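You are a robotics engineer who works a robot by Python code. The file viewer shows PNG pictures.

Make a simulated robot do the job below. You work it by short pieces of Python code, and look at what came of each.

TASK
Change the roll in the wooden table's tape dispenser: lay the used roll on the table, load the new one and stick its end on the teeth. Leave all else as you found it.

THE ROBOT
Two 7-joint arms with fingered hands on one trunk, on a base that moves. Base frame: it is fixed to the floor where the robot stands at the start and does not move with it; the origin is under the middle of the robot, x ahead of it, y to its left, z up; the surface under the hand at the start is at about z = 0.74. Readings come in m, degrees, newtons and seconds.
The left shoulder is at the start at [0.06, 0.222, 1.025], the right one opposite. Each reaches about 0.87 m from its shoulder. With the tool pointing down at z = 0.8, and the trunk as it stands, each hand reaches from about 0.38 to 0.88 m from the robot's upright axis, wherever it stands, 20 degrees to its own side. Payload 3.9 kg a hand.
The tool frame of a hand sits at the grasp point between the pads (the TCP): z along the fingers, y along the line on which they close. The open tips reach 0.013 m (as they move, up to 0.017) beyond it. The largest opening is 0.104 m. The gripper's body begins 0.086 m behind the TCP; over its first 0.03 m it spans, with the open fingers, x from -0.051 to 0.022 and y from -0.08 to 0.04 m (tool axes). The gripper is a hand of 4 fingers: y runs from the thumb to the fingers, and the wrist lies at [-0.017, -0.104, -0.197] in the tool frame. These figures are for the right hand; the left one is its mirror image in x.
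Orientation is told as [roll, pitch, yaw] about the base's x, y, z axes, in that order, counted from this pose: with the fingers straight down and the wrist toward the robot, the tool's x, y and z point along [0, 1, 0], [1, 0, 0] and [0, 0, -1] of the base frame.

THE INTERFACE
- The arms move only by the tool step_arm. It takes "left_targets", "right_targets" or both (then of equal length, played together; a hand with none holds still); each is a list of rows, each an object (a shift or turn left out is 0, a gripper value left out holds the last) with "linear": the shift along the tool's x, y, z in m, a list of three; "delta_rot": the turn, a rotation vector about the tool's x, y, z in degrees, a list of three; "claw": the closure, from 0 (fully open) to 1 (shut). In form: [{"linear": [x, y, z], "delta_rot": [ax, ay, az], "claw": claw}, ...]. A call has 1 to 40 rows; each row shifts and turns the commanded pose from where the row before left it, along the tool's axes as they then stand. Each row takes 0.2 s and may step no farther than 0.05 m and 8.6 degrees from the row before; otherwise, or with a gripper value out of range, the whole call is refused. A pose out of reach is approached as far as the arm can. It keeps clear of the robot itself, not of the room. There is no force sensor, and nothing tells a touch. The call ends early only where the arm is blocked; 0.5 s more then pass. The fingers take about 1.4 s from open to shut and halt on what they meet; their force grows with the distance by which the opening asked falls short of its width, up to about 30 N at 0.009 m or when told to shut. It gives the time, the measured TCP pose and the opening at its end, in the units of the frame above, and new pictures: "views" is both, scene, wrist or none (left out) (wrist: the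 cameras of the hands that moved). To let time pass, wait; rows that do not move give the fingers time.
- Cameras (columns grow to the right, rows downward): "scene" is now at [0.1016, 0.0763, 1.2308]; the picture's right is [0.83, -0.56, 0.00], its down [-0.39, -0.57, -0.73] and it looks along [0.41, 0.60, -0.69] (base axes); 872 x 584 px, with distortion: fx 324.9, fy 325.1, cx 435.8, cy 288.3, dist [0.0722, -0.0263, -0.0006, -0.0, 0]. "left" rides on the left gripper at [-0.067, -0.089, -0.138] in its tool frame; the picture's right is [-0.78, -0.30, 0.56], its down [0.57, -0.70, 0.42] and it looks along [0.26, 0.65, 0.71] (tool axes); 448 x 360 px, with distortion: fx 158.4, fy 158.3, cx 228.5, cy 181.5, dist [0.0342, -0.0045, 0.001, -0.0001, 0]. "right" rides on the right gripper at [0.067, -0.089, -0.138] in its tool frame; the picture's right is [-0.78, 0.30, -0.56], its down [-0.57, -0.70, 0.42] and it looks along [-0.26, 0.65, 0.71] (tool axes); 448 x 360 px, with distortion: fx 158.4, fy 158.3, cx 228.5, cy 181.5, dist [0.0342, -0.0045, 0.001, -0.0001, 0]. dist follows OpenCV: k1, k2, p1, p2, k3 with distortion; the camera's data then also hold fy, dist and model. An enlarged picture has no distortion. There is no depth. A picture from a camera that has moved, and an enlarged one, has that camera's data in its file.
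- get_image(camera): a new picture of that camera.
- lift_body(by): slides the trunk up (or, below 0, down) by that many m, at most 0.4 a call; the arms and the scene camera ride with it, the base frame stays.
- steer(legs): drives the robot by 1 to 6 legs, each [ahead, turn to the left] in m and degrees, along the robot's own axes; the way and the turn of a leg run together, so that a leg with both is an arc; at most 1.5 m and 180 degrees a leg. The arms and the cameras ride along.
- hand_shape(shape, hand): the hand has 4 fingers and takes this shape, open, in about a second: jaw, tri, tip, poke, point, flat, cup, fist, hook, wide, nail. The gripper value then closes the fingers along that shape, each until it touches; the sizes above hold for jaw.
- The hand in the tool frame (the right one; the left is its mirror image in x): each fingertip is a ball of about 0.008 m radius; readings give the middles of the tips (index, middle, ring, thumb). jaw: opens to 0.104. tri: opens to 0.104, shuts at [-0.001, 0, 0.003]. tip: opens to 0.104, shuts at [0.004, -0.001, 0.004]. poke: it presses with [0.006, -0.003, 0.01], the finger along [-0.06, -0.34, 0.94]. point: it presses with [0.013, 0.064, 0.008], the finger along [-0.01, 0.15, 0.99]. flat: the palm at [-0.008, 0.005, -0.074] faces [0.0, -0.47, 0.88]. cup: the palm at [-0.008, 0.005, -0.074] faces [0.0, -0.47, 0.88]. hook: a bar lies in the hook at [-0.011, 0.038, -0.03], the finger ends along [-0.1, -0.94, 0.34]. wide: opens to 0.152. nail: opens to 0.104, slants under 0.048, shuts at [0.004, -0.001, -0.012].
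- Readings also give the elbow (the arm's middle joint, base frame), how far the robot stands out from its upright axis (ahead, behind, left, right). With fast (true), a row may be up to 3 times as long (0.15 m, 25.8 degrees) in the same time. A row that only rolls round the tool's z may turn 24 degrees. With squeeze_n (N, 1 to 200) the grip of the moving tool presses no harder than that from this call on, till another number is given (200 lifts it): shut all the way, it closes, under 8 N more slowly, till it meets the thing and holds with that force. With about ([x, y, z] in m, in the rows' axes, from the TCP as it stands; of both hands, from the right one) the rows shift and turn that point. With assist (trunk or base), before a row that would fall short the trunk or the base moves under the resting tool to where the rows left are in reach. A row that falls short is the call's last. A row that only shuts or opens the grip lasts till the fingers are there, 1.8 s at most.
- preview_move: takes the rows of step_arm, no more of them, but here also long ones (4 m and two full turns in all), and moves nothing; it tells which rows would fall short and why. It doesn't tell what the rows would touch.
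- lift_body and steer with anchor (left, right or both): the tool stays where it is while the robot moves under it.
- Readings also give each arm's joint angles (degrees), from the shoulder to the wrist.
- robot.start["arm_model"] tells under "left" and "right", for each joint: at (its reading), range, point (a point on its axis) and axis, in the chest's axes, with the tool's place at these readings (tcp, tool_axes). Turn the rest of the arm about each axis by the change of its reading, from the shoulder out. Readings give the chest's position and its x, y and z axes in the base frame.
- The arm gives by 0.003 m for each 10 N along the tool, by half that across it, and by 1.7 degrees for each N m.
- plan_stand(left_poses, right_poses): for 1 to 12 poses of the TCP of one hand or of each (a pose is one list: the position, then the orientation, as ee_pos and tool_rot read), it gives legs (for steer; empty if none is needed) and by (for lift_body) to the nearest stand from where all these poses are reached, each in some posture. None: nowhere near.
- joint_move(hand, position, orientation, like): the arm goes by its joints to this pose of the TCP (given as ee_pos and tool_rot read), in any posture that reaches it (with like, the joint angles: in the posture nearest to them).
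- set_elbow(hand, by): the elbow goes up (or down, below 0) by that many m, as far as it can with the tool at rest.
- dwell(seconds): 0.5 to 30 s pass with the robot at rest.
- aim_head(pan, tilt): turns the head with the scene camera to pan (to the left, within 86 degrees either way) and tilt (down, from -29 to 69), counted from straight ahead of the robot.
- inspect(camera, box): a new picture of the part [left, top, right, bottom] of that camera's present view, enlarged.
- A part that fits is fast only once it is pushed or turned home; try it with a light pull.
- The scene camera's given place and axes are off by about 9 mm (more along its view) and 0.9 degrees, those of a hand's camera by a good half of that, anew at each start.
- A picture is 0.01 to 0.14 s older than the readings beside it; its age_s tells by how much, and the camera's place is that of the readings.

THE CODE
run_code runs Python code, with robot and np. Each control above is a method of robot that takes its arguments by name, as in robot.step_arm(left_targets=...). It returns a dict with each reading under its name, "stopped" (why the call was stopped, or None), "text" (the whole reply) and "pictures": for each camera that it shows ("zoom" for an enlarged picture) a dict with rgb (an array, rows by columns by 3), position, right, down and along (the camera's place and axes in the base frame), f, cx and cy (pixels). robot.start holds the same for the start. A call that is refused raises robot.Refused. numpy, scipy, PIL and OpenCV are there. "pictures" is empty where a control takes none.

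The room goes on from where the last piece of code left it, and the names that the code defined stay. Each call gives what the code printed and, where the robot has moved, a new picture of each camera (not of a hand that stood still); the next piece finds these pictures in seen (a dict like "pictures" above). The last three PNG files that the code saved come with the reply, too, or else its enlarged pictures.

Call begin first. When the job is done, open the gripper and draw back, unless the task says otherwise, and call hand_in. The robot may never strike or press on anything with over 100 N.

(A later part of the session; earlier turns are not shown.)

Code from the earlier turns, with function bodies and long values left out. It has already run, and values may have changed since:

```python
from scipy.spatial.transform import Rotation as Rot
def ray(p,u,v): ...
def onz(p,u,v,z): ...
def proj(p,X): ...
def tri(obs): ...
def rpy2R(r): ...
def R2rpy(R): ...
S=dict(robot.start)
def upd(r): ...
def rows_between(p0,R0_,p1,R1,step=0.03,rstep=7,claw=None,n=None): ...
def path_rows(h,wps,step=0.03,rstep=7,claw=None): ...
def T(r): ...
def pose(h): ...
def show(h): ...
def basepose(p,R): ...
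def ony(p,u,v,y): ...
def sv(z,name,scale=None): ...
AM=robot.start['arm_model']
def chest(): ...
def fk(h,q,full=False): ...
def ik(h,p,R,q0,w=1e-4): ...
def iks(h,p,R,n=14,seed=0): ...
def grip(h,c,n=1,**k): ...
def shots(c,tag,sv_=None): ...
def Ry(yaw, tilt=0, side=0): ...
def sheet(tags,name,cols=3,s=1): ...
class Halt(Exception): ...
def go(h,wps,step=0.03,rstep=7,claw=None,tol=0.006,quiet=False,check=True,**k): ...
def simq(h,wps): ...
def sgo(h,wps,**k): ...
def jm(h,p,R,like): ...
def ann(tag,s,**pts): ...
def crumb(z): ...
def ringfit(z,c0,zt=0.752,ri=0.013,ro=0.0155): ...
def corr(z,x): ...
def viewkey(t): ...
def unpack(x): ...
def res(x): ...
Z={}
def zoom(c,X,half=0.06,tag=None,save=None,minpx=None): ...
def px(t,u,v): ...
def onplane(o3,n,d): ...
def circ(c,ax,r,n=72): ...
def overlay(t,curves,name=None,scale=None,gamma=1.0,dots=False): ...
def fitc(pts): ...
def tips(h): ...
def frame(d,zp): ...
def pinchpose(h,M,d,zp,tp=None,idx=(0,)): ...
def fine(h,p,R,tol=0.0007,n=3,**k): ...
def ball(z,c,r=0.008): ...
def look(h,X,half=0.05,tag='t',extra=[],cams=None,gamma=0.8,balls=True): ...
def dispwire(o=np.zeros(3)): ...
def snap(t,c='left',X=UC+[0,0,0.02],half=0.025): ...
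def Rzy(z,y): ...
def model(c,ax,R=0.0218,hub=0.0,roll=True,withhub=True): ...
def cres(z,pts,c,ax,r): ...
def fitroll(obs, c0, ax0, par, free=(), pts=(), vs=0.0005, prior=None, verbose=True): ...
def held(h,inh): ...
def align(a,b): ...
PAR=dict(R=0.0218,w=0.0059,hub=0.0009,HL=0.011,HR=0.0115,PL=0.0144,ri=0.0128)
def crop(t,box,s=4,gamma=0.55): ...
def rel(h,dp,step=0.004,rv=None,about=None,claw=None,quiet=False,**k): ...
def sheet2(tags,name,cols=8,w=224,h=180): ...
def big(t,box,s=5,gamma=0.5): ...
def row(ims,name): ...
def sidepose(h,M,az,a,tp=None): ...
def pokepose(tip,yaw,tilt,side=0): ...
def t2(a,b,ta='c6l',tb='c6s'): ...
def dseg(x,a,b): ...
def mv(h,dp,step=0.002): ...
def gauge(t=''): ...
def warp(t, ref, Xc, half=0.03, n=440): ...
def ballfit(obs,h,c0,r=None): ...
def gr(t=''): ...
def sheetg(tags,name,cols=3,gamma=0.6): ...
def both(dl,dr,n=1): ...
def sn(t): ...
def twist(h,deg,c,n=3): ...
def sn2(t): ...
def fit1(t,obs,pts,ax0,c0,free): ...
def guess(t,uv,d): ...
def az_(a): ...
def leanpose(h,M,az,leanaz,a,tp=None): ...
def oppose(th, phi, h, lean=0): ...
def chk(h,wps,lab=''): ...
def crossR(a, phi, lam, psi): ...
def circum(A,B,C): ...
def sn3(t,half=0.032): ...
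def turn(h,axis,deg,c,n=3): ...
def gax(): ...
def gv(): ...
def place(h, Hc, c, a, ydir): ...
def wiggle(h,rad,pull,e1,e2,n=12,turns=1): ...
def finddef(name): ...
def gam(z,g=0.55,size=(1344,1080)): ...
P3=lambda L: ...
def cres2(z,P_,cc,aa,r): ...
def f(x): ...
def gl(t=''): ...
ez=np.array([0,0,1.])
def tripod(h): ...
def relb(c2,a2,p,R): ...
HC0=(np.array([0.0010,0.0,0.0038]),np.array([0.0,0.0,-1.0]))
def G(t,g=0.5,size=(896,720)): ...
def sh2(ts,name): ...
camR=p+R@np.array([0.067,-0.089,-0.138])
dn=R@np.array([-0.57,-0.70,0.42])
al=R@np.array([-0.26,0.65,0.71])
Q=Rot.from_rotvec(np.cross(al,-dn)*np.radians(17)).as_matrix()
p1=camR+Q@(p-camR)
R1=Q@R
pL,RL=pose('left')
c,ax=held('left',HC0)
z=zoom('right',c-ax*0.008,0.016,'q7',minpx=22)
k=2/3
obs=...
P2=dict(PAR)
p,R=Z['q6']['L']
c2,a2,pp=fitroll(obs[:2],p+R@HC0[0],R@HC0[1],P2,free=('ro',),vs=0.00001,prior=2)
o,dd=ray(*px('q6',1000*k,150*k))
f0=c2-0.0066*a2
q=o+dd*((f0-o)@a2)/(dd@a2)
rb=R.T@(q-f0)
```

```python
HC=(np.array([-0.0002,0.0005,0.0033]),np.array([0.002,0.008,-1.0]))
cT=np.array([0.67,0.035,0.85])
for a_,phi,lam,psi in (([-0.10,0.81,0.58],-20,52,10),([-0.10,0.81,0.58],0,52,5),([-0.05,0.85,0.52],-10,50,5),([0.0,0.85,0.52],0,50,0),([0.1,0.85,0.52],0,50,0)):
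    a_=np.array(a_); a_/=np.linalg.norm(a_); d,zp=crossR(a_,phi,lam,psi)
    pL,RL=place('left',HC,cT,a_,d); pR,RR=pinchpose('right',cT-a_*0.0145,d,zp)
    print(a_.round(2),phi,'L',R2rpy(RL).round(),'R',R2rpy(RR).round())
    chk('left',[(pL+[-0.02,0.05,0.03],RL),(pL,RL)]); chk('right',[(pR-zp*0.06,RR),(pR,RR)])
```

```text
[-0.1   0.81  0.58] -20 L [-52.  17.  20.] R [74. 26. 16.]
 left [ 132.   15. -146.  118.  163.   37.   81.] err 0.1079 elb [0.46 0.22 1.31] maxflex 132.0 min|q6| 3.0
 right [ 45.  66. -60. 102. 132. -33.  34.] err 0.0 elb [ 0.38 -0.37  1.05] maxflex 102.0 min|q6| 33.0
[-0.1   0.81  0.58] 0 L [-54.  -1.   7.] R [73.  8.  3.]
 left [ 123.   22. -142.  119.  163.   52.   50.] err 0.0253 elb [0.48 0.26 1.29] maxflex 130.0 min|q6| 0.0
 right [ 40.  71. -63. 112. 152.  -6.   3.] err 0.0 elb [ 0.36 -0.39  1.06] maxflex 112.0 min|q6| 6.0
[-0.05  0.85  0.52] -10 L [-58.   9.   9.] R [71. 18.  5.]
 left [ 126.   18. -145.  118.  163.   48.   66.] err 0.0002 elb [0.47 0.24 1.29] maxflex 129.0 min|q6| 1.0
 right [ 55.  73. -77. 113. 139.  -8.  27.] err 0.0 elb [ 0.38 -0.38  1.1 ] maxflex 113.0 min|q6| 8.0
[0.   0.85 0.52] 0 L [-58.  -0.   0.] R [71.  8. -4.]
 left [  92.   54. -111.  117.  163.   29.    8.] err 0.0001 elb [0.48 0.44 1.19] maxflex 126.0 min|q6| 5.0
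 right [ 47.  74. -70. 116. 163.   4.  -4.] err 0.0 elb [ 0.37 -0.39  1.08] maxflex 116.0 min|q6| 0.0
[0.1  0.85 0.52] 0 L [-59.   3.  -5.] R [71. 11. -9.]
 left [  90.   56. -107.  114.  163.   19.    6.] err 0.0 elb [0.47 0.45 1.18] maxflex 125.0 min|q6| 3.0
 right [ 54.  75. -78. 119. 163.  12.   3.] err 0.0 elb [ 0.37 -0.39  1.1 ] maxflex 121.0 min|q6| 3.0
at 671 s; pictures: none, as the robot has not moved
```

```python
rng=np.random.default_rng(0); res_=[]
qL0=np.array(S['left_joint angles'],float); qR0=np.array([38.7, 61.1, -53.7, 96.9, 132.4, -37.7, 28.6]); qR1=np.array(S['right_joint angles'],float)
print(AM['left']['range'])
import time; t0=time.time(); n=0
def good(h,q,e): 
    return e<1e-3 and q[3]<=132 and -92<q[5]<-24 and 5<q[4]<150 and abs(q[6])<125 and fk(h,q,True)[2][3][2]>0.88
while time.time()-t0<45:
    n+=1
    yaw,tilt,side=rng.uniform(-100,20),rng.uniform(0,85),rng.uniform(-70,70)
    RL=Ry(yaw,tilt,side); a_=-RL[:,2]
    cT=np.array([rng.uniform(0.62,0.74),rng.uniform(-0.05,0.12),rng.uniform(0.85,0.93)])
    lam=rng.uniform(40,60)
    cands=[np.cos(np.radians(lam))*a_+sg*np.sin(np.radians(lam))*RL[:,0] for sg in(-1,1)]
    zp=min(cands,key=lambda v:v[2]-0.3*v[1])
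    if zp[2]>0.15 or zp[1]<0: continue
    pL=cT-RL@HC[0]; qL,eL=ik('left',pL,RL,qL0,w=3e-3)
    if not good('left',qL,eL): continue
    for sg in(1,-1):
        pR,RR=pinchpose('right',cT-a_*0.0145,sg*RL[:,1],zp)
        qR,eR=ik('right',pR,RR,qR0,w=3e-3)
        if good('right',qR,eR): res_.append((min(-qL[5],-qR[5]),yaw,tilt,side,lam,sg,cT,qL,qR,R2rpy(RL),R2rpy(RR)))
print(n,len(res_))
for r_ in sorted(res_,key=lambda r:-r[0])[:10]: print(np.round(r_[:6]),r_[6].round(2),r_[7].round(),r_[8].round(),r_[9].round(),r_[10].round())
```

```text
[[-66.0, 170.0], [-23.0, 147.0], [-147.0, 147.0], [2.0, 144.0], [-164.0, 164.0], [-115.0, 115.0], [-172.0, 172.0]]
439 0
at 671 s; pictures: none, as the robot has not moved
```

```python
cT=np.array([0.67,0.03,0.86])
def cand(yaw,side,lam,el=0,cT=cT):
    d=az_(yaw); s=np.cross(ez,d)  # s: to the left of d
    d=np.cos(np.radians(el))*d+np.sin(np.radians(el))*ez; up=np.cross(d,s)
    a=np.cos(np.radians(side))*up+np.sin(np.radians(side))*s
    e=np.cos(np.radians(side))*s-np.sin(np.radians(side))*up
    zp=np.cos(np.radians(lam))*a+np.sin(np.radians(lam))*e
    pL,RL=place('left',HC,cT,a,d); pR,RR=pinchpose('right',cT-a*0.0145,d,zp)
    return a,d,zp,pL,RL,pR,RR
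qLs=np.array([26.,33,-51,117,23,-68,26])
for yaw,side,lam,el in ((15,45,70,0),(25,45,70,0),(15,40,70,-15),(25,40,70,-15),(10,35,75,-20),(20,50,65,-20),(30,45,70,-10)):
    a_,d,zp,pL,RL,pR,RR=cand(yaw,side,lam,el)
    qL,eL=ik('left',pL,RL,qLs,w=3e-3); qR,eR=ik('right',pR,RR,qR0,w=3e-3)
    print(yaw,side,lam,el,'L',qL.round(),round(eL,4),fk('left',qL,True)[2][3].round(2),'R',qR.round(),round(eR,4),fk('right',qR,True)[2][3].round(2),R2rpy(RR).round())
```

```text
15 45 70 0 L [ 10.  13. -41. 119.  -3. -64.  82.] 0.0001 [0.28 0.35 0.84] R [ 44.  72. -64. 114. 119. -13.  31.] 0.0 [ 0.37 -0.39  1.07] [65.  8. 10.]
25 45 70 0 L [  8.   8. -44. 117. -17. -68.  91.] 0.0 [0.27 0.32 0.84] R [ 39.  64. -52. 104. 125. -32.  17.] 0.0 [ 0.37 -0.37  1.04] [65.  8. 20.]
15 40 70 -15 L [ 19.  12. -37. 117.  13. -81.  83.] 0.0 [0.33 0.34 0.86] R [ 44.  70. -62. 111. 118. -25.  46.] 0.0 [ 0.37 -0.38  1.07] [69. 23. 11.]
25 40 70 -15 L [ 18.  11. -41. 117.   3. -83.  95.] 0.0002 [0.32 0.33 0.86] R [ 45.  64. -57. 101. 126. -40.  32.] 0.0 [ 0.39 -0.37  1.05] [69. 23. 21.]
10 35 75 -20 L [ 26.  14. -35. 113.  25. -87.  80.] 0.0 [0.36 0.35 0.88] R [ 47.  73. -67. 115. 107. -21.  64.] 0.0001 [ 0.37 -0.39  1.08] [68. 28.  5.]
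20 50 65 -20 L [ 13.  11. -36. 118.  11. -75.  92.] 0.0002 [0.3  0.34 0.85] R [ 50.  68. -62. 107. 117. -36.  47.] 0.0 [ 0.39 -0.37  1.08] [63. 28. 15.]
30 45 70 -10 L [ 12.   8. -43. 117. -10. -77.  99.] 0.0002 [0.29 0.32 0.84] R [ 46.  62. -55.  99. 125. -43.  24.] 0.0 [ 0.4  -0.36  1.05] [64. 18. 25.]
at 671 s; pictures: none, as the robot has not moved
```

```python
a_,d,zp,pL,RL,pR,RR=cand(25,40,70,-15)
wR=[(np.array([0.71,-0.06,0.88]),Ry(78,50)),(pR-zp*0.09+[0,0,0.01],RR)]
wL=[(np.array([0.63,0.10,0.90]),Ry(-60,25)),(np.array([0.66,0.08,0.88]),Ry(-10,0,0)),(pL+a_*0.02,RL),(pL,RL)]
chk('right',wR); chk('left',wL)
go('right',wR,step=0.025); go('left',wL,step=0.025)
print(robot.set_elbow(hand='left',by=0.03)['text'][:0]); upd(robot.get_image(camera='left')); fine('left',pL,RL)
grip('right',0.56,1,squeeze_n=25)
c,ax=held('left',HC); X=c-ax*0.008
pR,RR=pinchpose('right',c-ax*0.0145,pose('left')[1][:,1],zp); go('right',[(pR-zp*0.035,RR)],step=0.015)
look('right',X,0.05,'e0',extra=model(c,ax,0.0222,-0.001),cams=['right','left','scene'],gamma=0.6)
```

```text
right [ 43.  64. -45.  89. 129. -55.  27.] err 0.0 elb [ 0.39 -0.37  1.05] maxflex 93.0 min|q6| 49.0
 left [ 15.   6. -38. 116.   0. -84.  89.] err 0.0 elb [0.31 0.31 0.85] maxflex 133.0 min|q6| 32.0
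right pos [ 0.7156 -0.0579  0.8853] rpy [68.7 23.1 20.2] gap 0.0509 q [43.2, 64.4, -45.3, 89.5, 129.4, -55.1, 27.4] elbow [ 0.3856 -0.3692  1.0547] t 675.3
left pos [0.6694 0.0302 0.8618] rpy [-39.9  14.5  25.4] gap 0.0366 q [24.5, 21.6, -46.5, 118.3, 9.8, -81.0, 105.4] elbow [0.3577 0.3779 0.8786] t 680.8

left pos [0.6691 0.0331 0.8617] rpy [-39.7  15.1  25.2] gap 0.0363 q [30.6, 29.7, -51.7, 119.6, 15.3, -78.3, 113.7] elbow [0.3809 0.4146 0.9102] t 683.2
right pos [ 0.6868 -0.0119  0.8582] rpy [69.  22.9 21.3] gap 0.0453 q [41.6, 63.4, -49.6, 96.6, 126.8, -46.9, 29.3] elbow [ 0.3815 -0.3666  1.0423] t 685.3
at 685 s; pictures: scene, right, left, a.png, b.png, c.png
```

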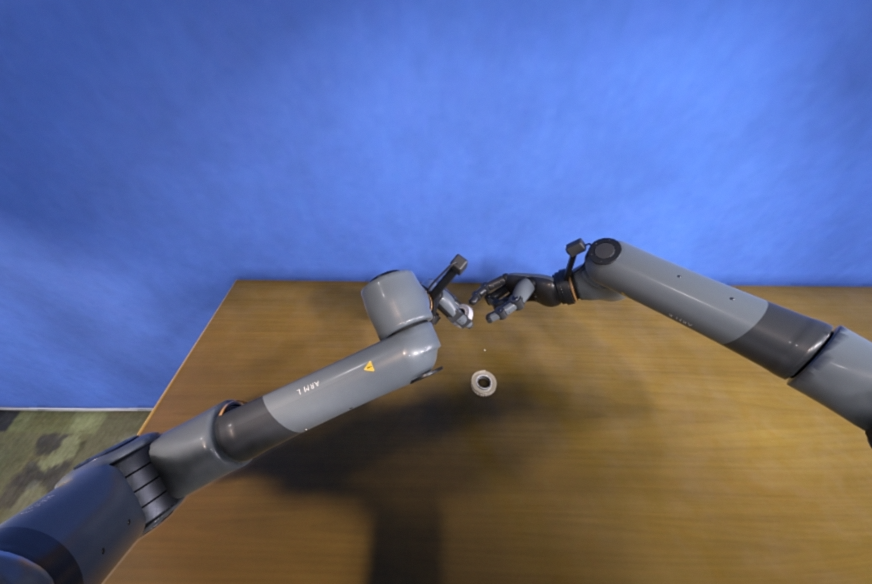

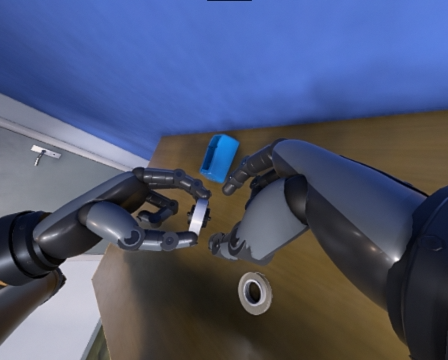

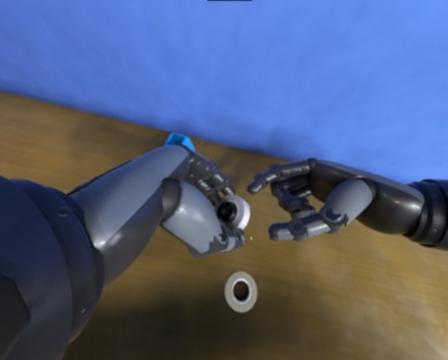

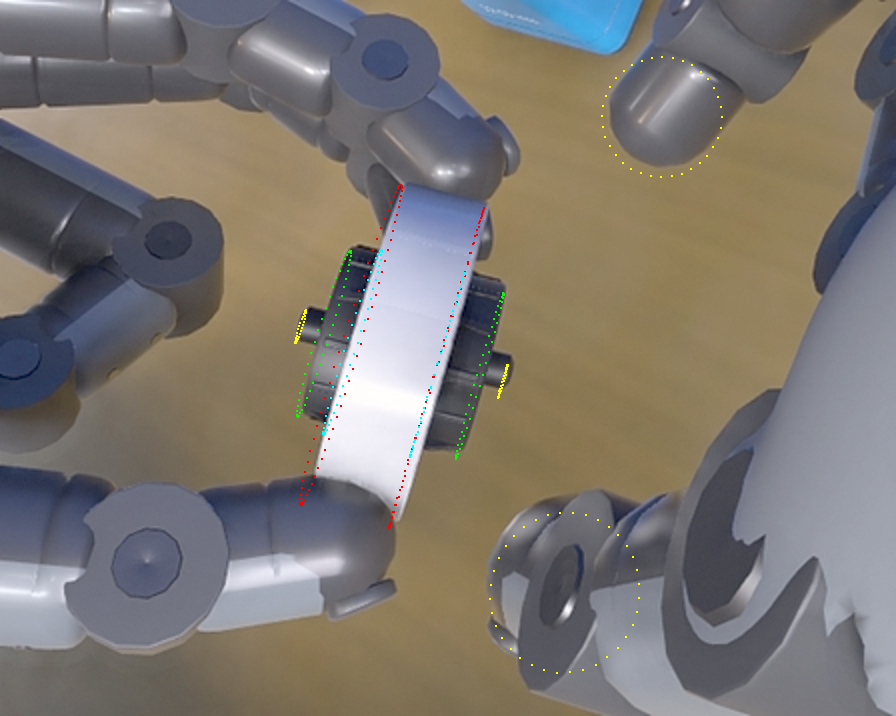

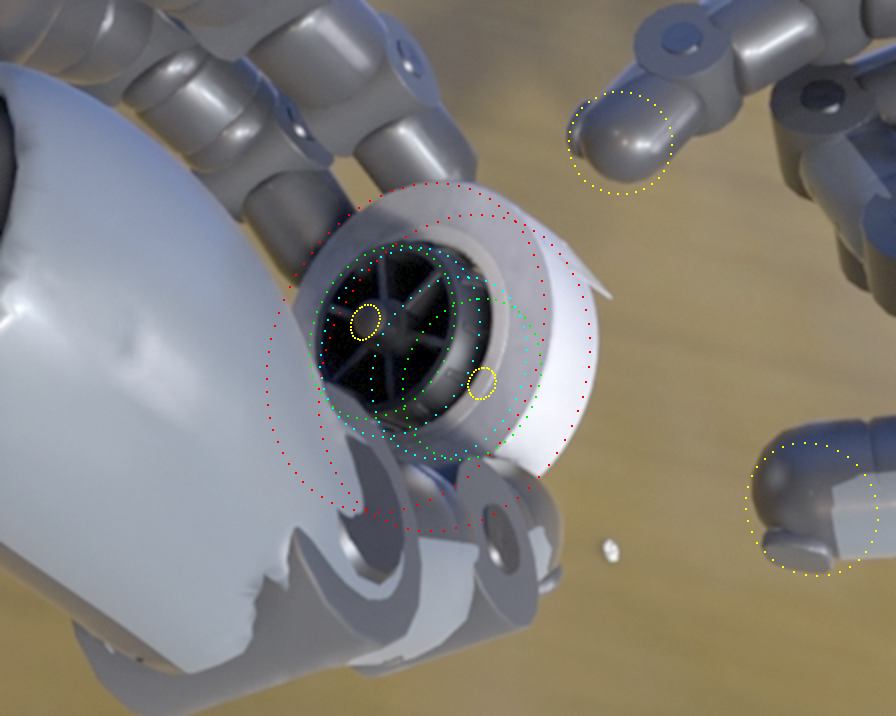

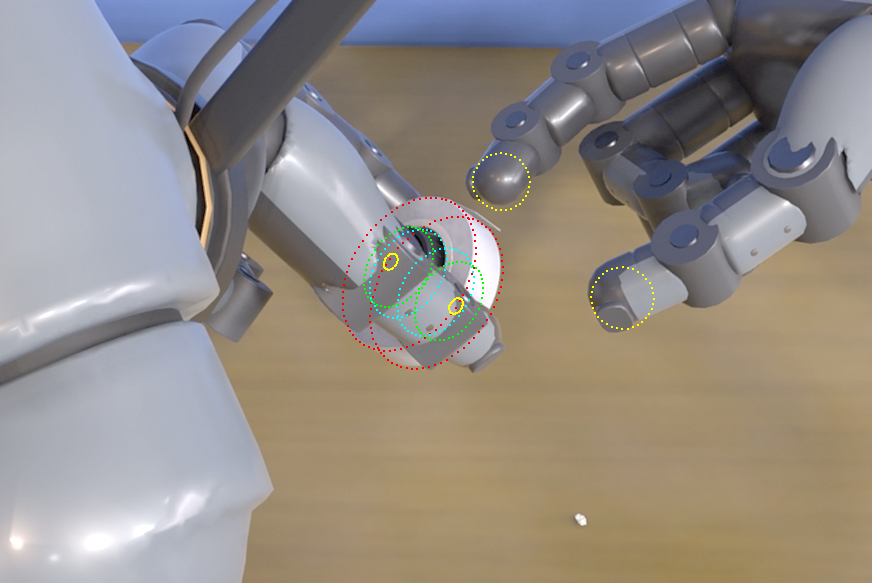

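```python
grip('right',0.715,1); print(S['right_finger_gap'],S['right_fingertips'])
d=pose('left')[1][:,1]
M=c-ax*0.0160+d*0.0008
pR,RR=pinchpose('right',M,d,zp); go('right',[(pR-zp*0.022,RR)],step=0.008); fine('right',pR-zp*0.012,RR,step=0.004)
look('right',X,0.036,'e1',extra=model(c,ax,0.0222,-0.001),cams=['right','left'],gamma=0.6)
```

```text
0.0293 [[0.009, 0.0206, 0.0036], [-0.0109, -0.0032, -0.0456], [-0.0299, -0.0072, -0.0542], [-0.0008, -0.0229, 0.0031]]
right pos [ 0.6842 -0.0013  0.8513] rpy [68.1 26.5 20. ] gap 0.0284 q [43.7, 63.3, -52.6, 98.0, 123.9, -45.8, 35.3] elbow [ 0.3881 -0.3653  1.0441] t 687.4
right pos [0.6778 0.0089 0.8491] rpy [68.5 26.7 20.2] gap 0.0284 q [43.5, 63.1, -53.3, 99.8, 122.9, -44.2, 36.9] elbow [ 0.3893 -0.3634  1.046 ] t 689.5
at 690 s; pictures: scene, right, a.png, b.png
```

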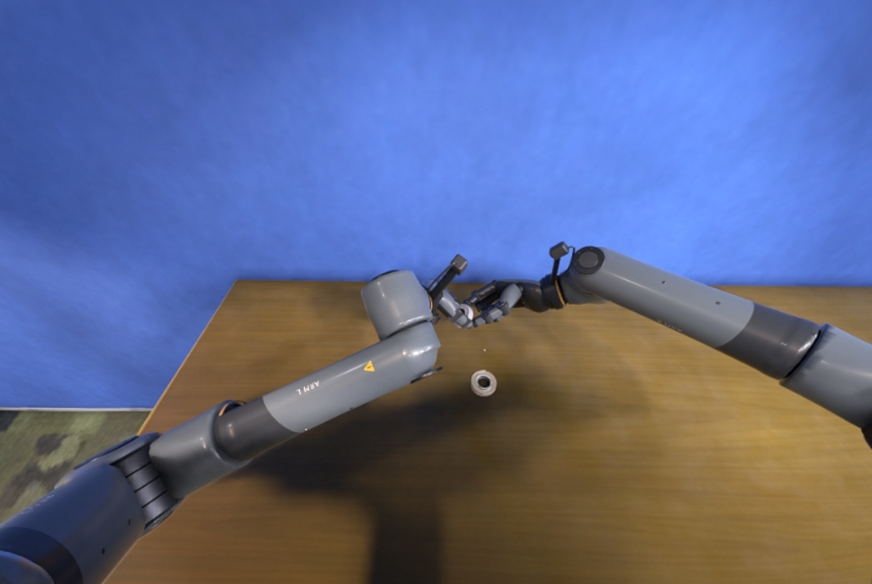

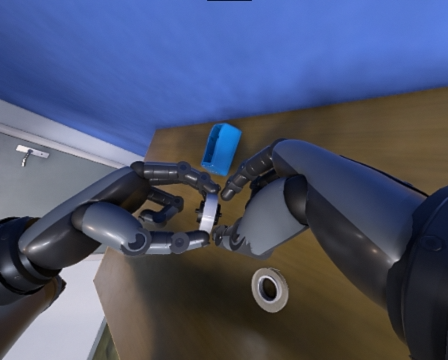

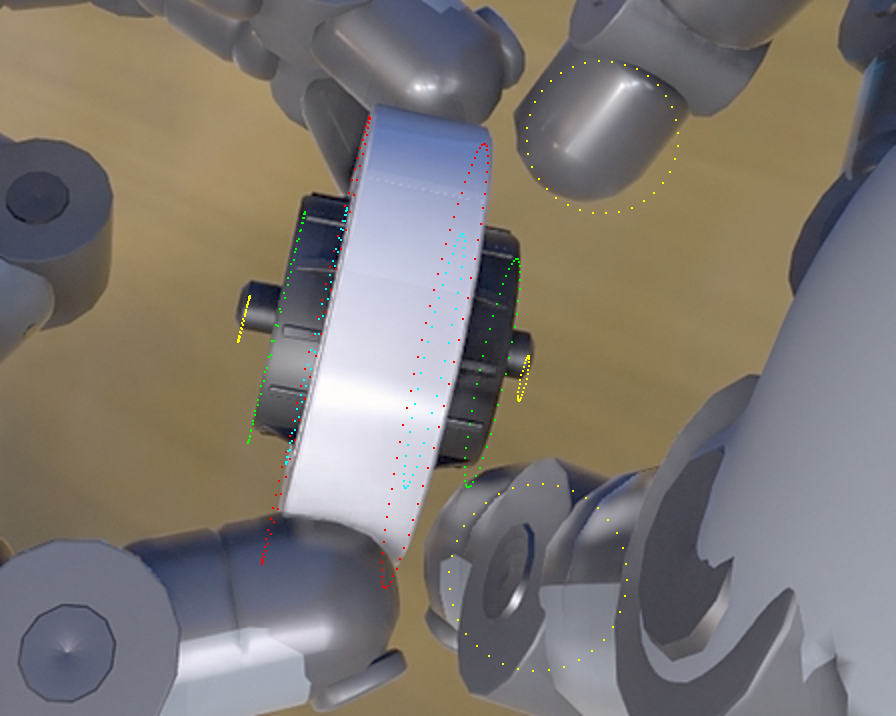

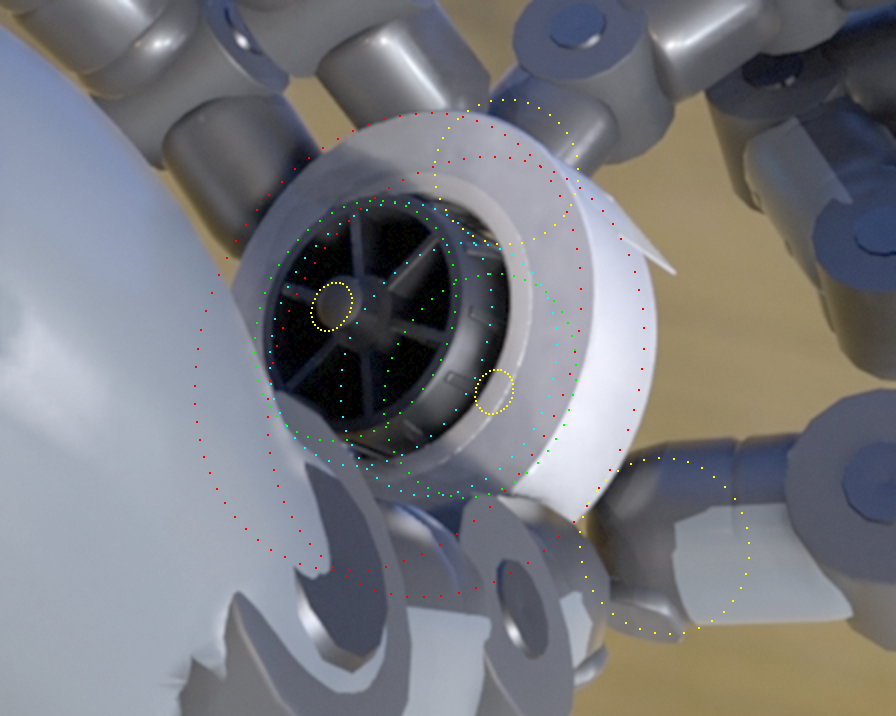

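```python
s_=np.cross(d,ax); s_*=np.sign(s_[2])
CM={'left':pose('left')[0].copy(),'right':pose('right')[0].copy()}; tg=[];tl=[]
mv('right',zp*0.006,0.003); gv(); sn3('e2')
mv('right',zp*0.005-ax*0.0005,0.0025); gv(); sn3('e3')
tp=tips('right'); print([(round((t-c)@d*1e3,1),round((t-c)@s_*1e3,1),round((t-c)@ax*1e3,1)) for t in tp[[0,3]]])
zoom('scene',X,0.032,'e3s',minpx=18)
sh2(['e2r','e3r','e3l','e3s'],'a.png')
```

```text
L ax 0.0 d -0.1 s -0.1 | R ax -0.8 d -0.5 s -0.4 gaps 0.0363 0.0284 sep 23.6
L ax -0.2 d -0.0 s 0.1 | R ax 0.9 d 0.5 s -0.8 gaps 0.0363 0.0289 sep 24.4
[(np.float64(23.6), np.float64(-0.2), np.float64(-15.9)), (np.float64(-23.0), np.float64(0.3), np.float64(-16.4))]
at 691 s; pictures: scene, right, a.png
```

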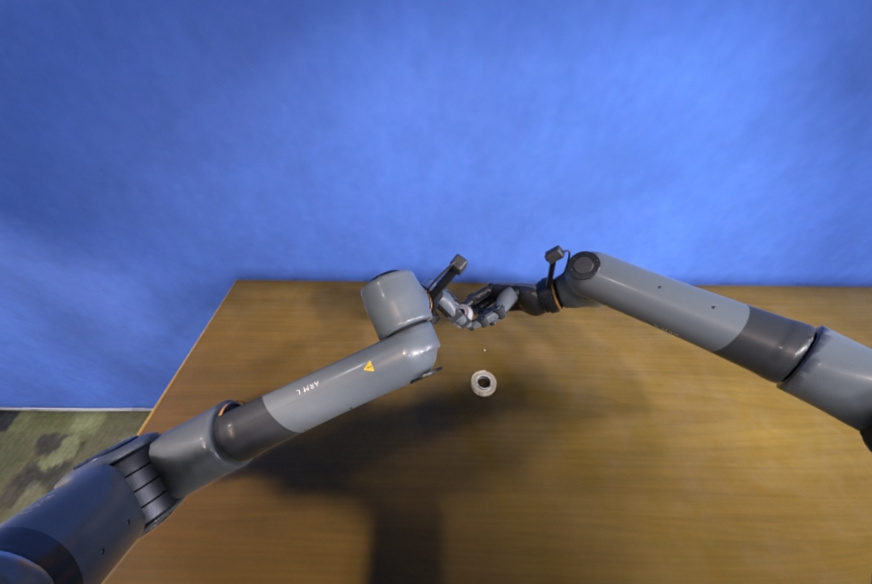

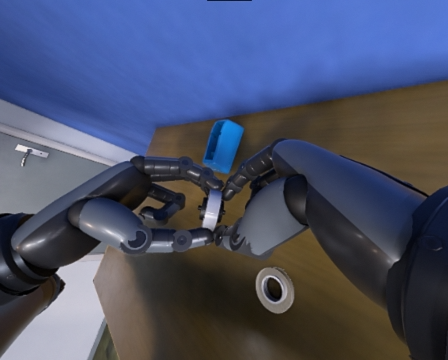

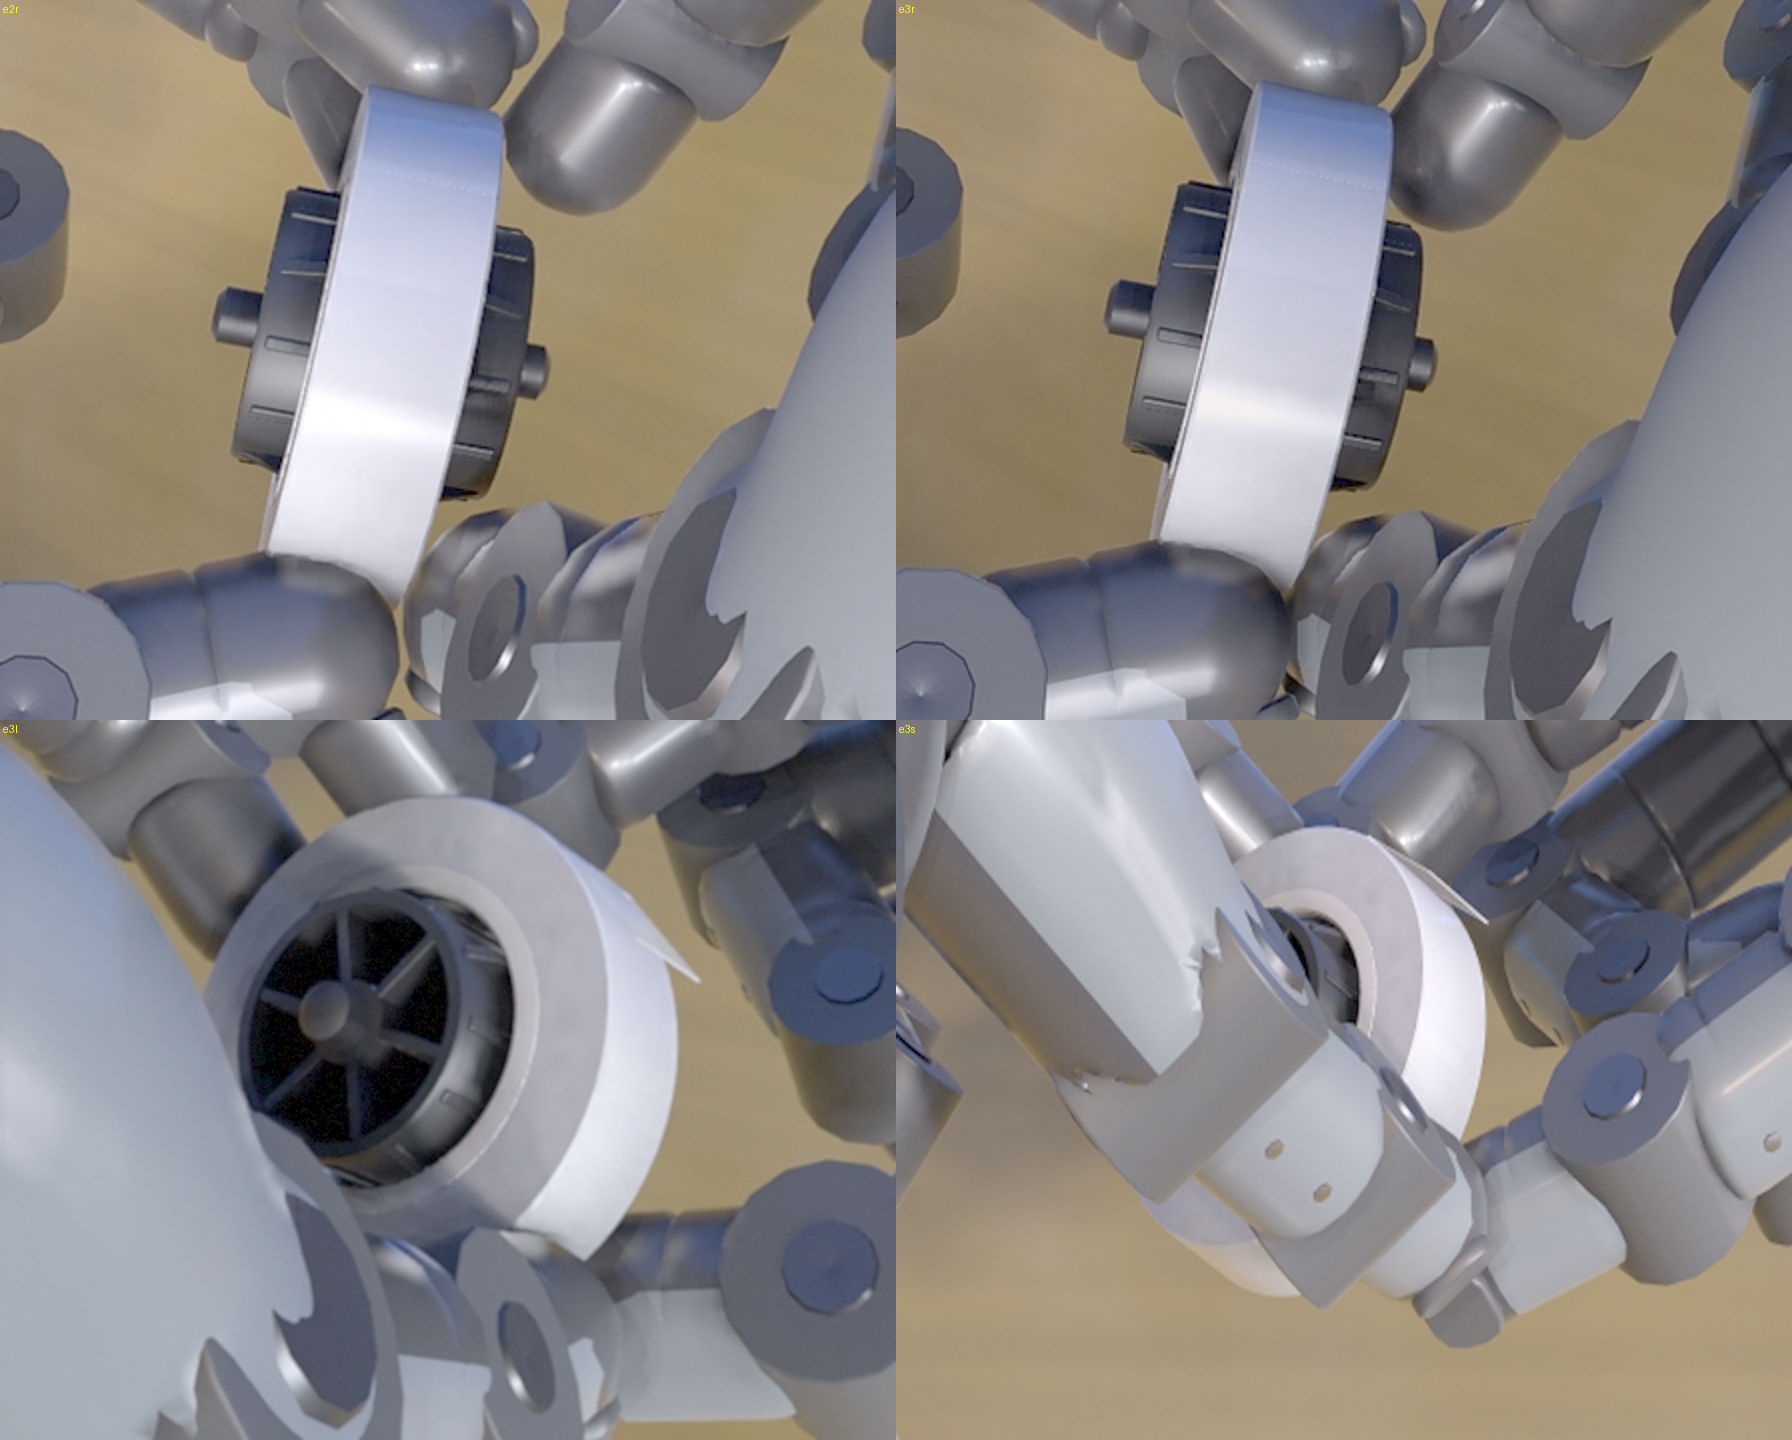

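```python
tg=[];tl=[]
mv('right',ax*0.0012-s_*0.0003,0.002); gv()
grip('right',1.0,1,squeeze_n=6); gv(); sn3('e4')
mv('right',ax*0.001,0.002); gv()
grip('right',1.0,1,squeeze_n=25); gv(); sn3('e5')
tp=tips('right'); print([np.round(np.array([(t-c)@d,(t-c)@s_,(t-c)@ax])*1e3,1) for t in tp[[0,3]]])
sh2(['e4r','e5r','e4l','e5l'],'a.png')
```

```text
L ax 0.5 d -0.5 s -0.1 | R ax 1.2 d 0.5 s 0.0 gaps 0.0363 0.03 sep 22.8
L ax 0.2 d 0.1 s -0.7 | R ax 1.4 d 0.5 s 0.4 gaps 0.0369 0.0165 sep 23.2
L ax -1.5 d 0.7 s -0.3 | R ax 1.7 d -0.8 s -1.0 gaps 0.0369 0.0137 sep 24.2
L ax -1.7 d 2.7 s -2.5 | R ax 2.6 d -0.5 s 0.5 gaps 0.0374 0.0088 sep 25.3
[array([  6. ,   0.7, -14.6]), array([  4.2,   3.5, -23.6])]
at 695 s; pictures: scene, right, a.png
```

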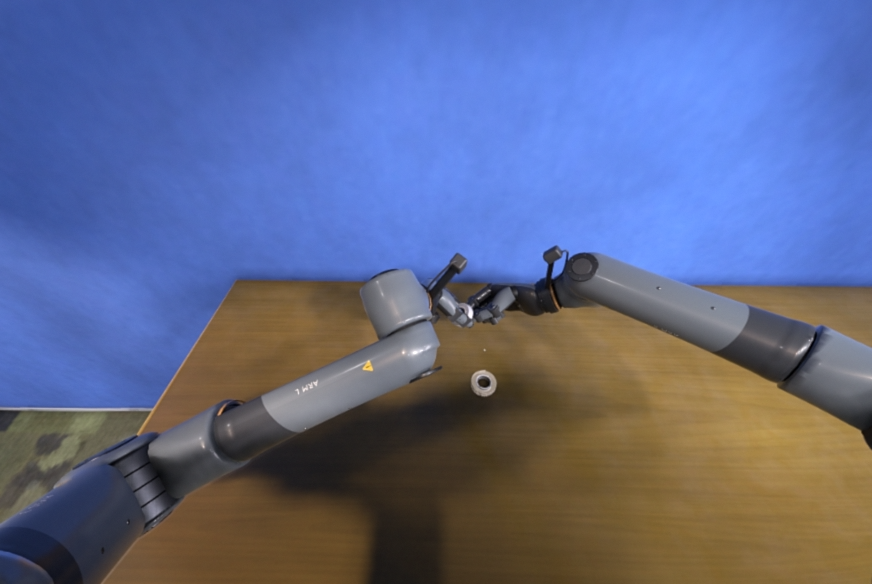

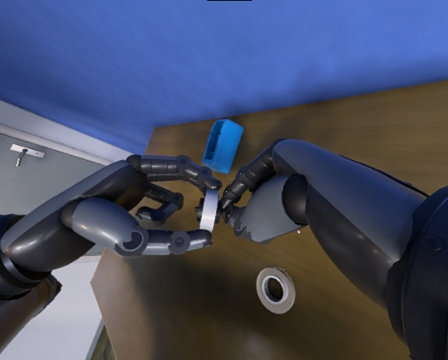

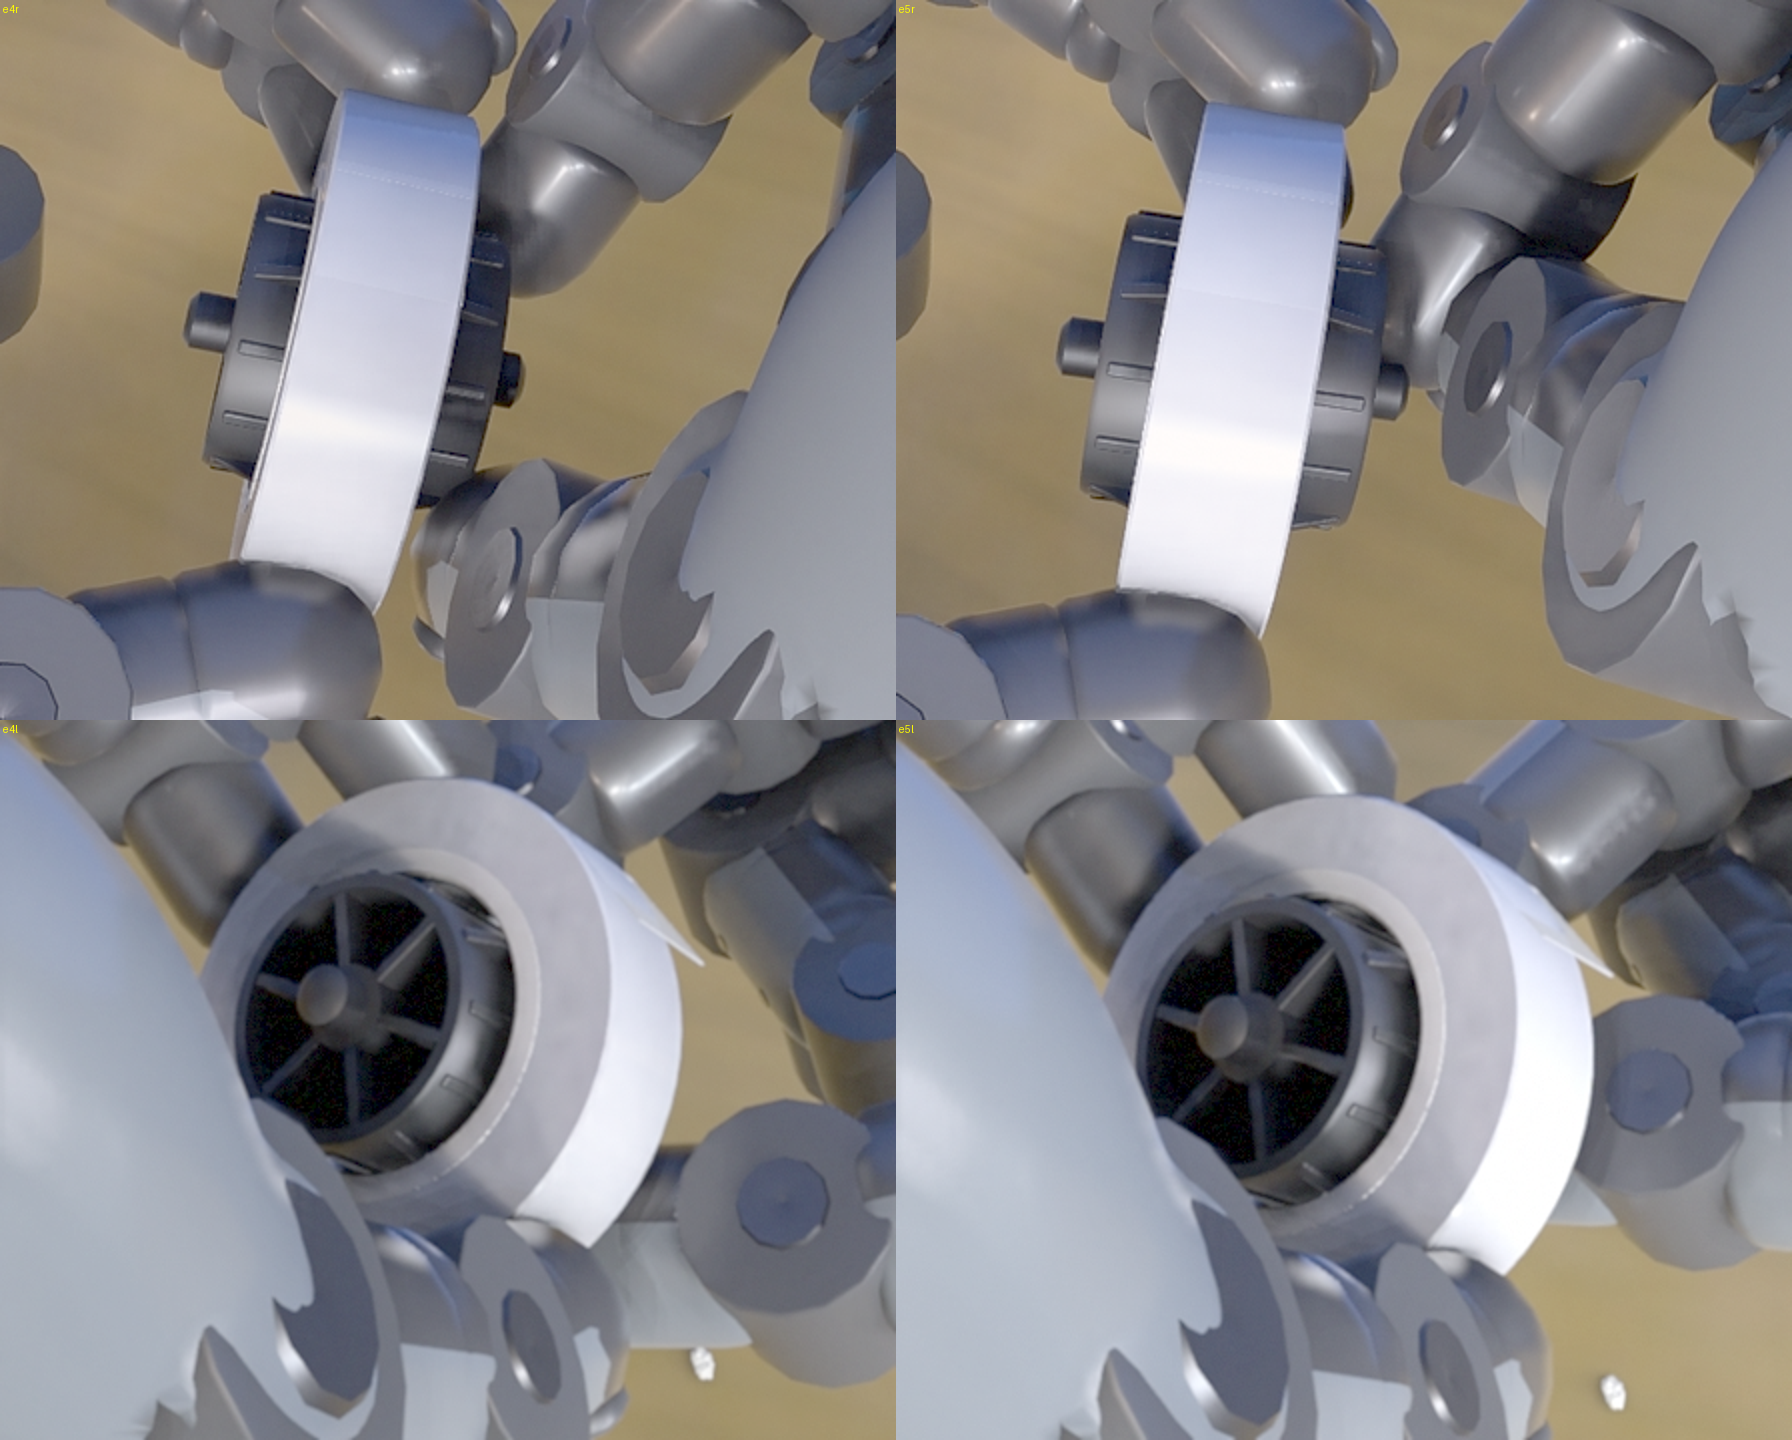

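```python
tg=[];tl=[]
mv('right',-ax*0.007,0.003); grip('right',0.715,1,squeeze_n=25); gv()
c,ax=held('left',HC); CM['left']=pose('left')[0].copy()
z=zoom('left',X,0.03,'e6l')
tp=tips('right'); rv=np.cross(tp[3]-tp[0],ax)
turn('right',rv,4.5,tp[0],n=2)
tp=tips('right'); print([np.round(np.array([(t-c)@d,(t-c)@s_,(t-c)@ax])*1e3,1) for t in tp[[0,3]]])
mv('right',ax*0.003,0.002); gv(); sn3('e7')
sh2(['e3r','e7r','e3l','e7l'],'a.png')
```

```text
L ax 0.2 d -0.9 s -1.3 | R ax 0.3 d 0.5 s -1.3 gaps 0.0366 0.029 sep 28.1
[array([ 23.2,  -1.5, -19.8]), array([-23.6,  -0.5, -14.6])]
L ax -0.3 d 1.5 s 1.2 | R ax -0.3 d 0.8 s -1.7 gaps 0.0366 0.0297 sep 22.9
at 699 s; pictures: scene, right, a.png
```

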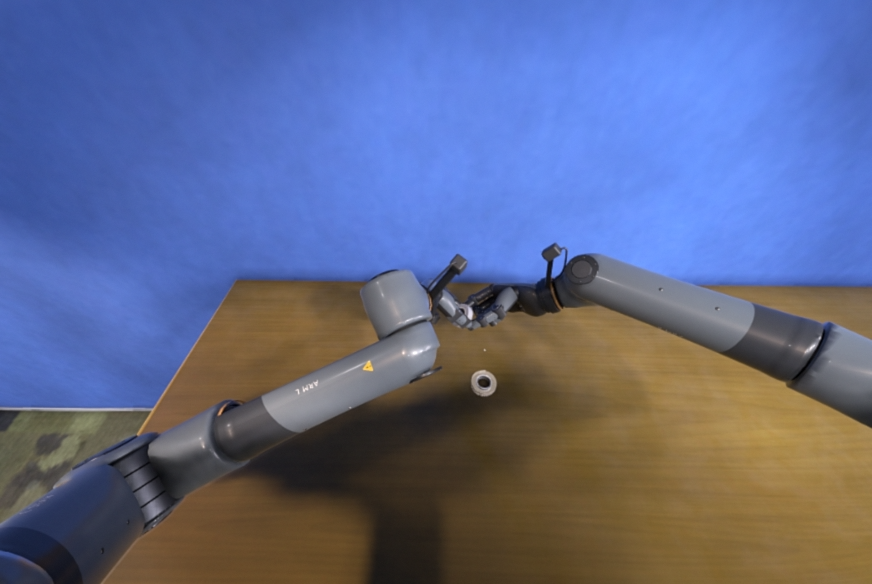

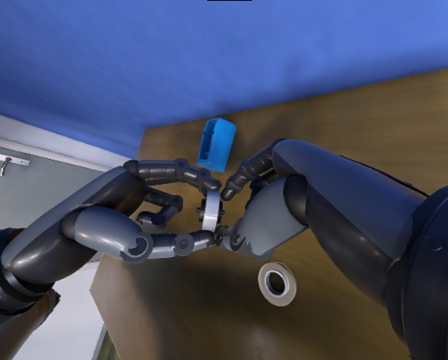

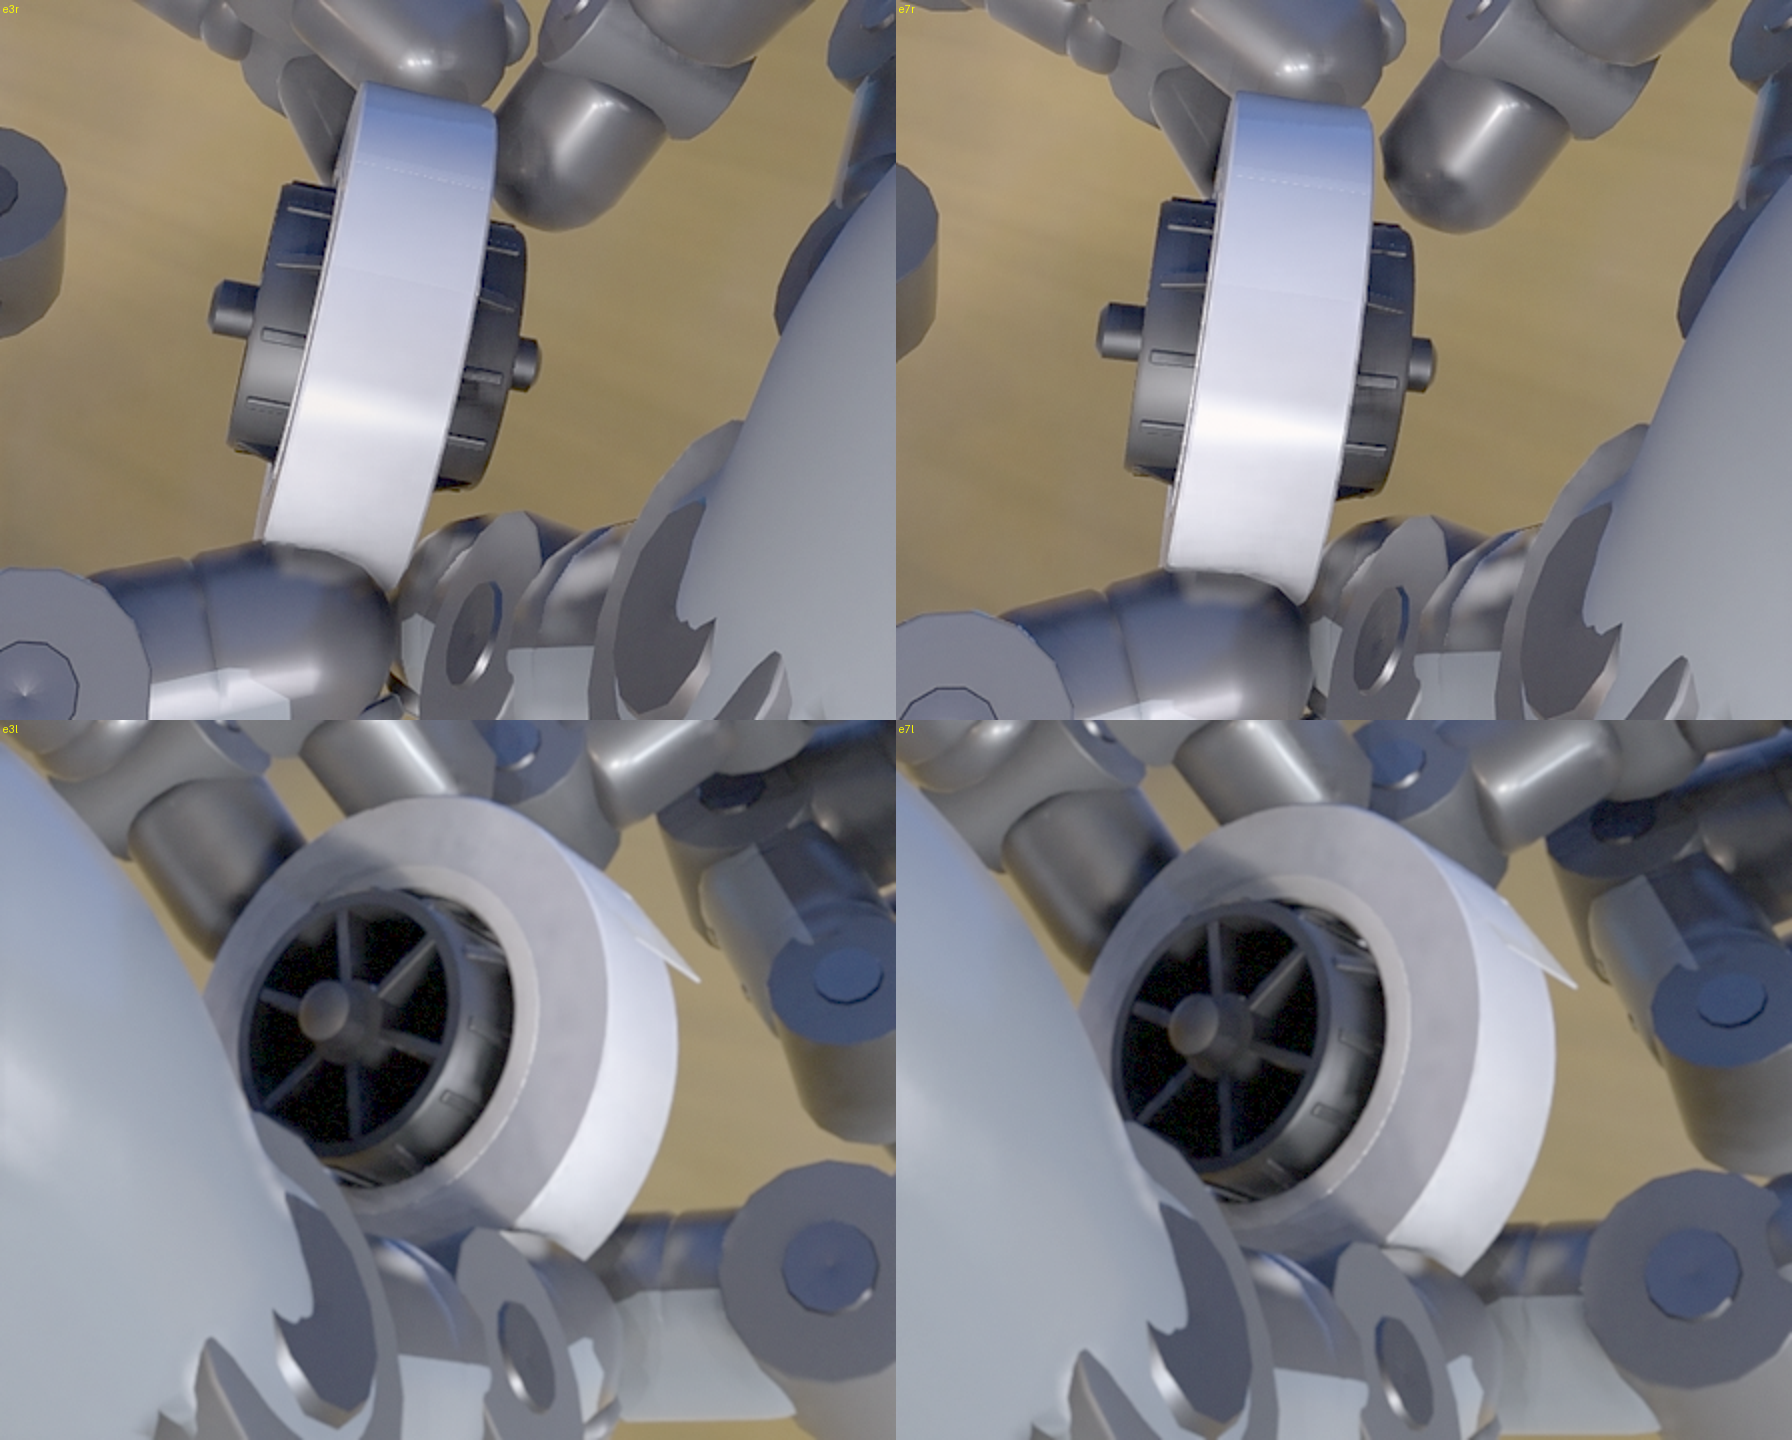

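```python
tg=[];tl=[]
grip('left',1.0,1,squeeze_n=22)
grip('right',1.0,1,squeeze_n=4); gv()
mv('right',ax*0.003,0.0015); gv(); sn3('e8')
grip('right',1.0,1,squeeze_n=14); gv(); sn3('e9')
sh2(['e8r','e9r','e8l','e9l'],'a.png')
```

```text
L ax 0.2 d 0.7 s 1.1 | R ax -0.6 d 0.8 s -1.9 gaps 0.0346 0.0204 sep 22.1
L ax -2.0 d 1.4 s 0.9 | R ax 0.2 d 1.3 s -1.8 gaps 0.0349 0.0216 sep 22.1
L ax -3.6 d 2.3 s 0.9 | R ax 2.9 d -0.1 s -1.6 gaps 0.0353 0.0154 sep 26.4
at 702 s; pictures: scene, right, a.png
```

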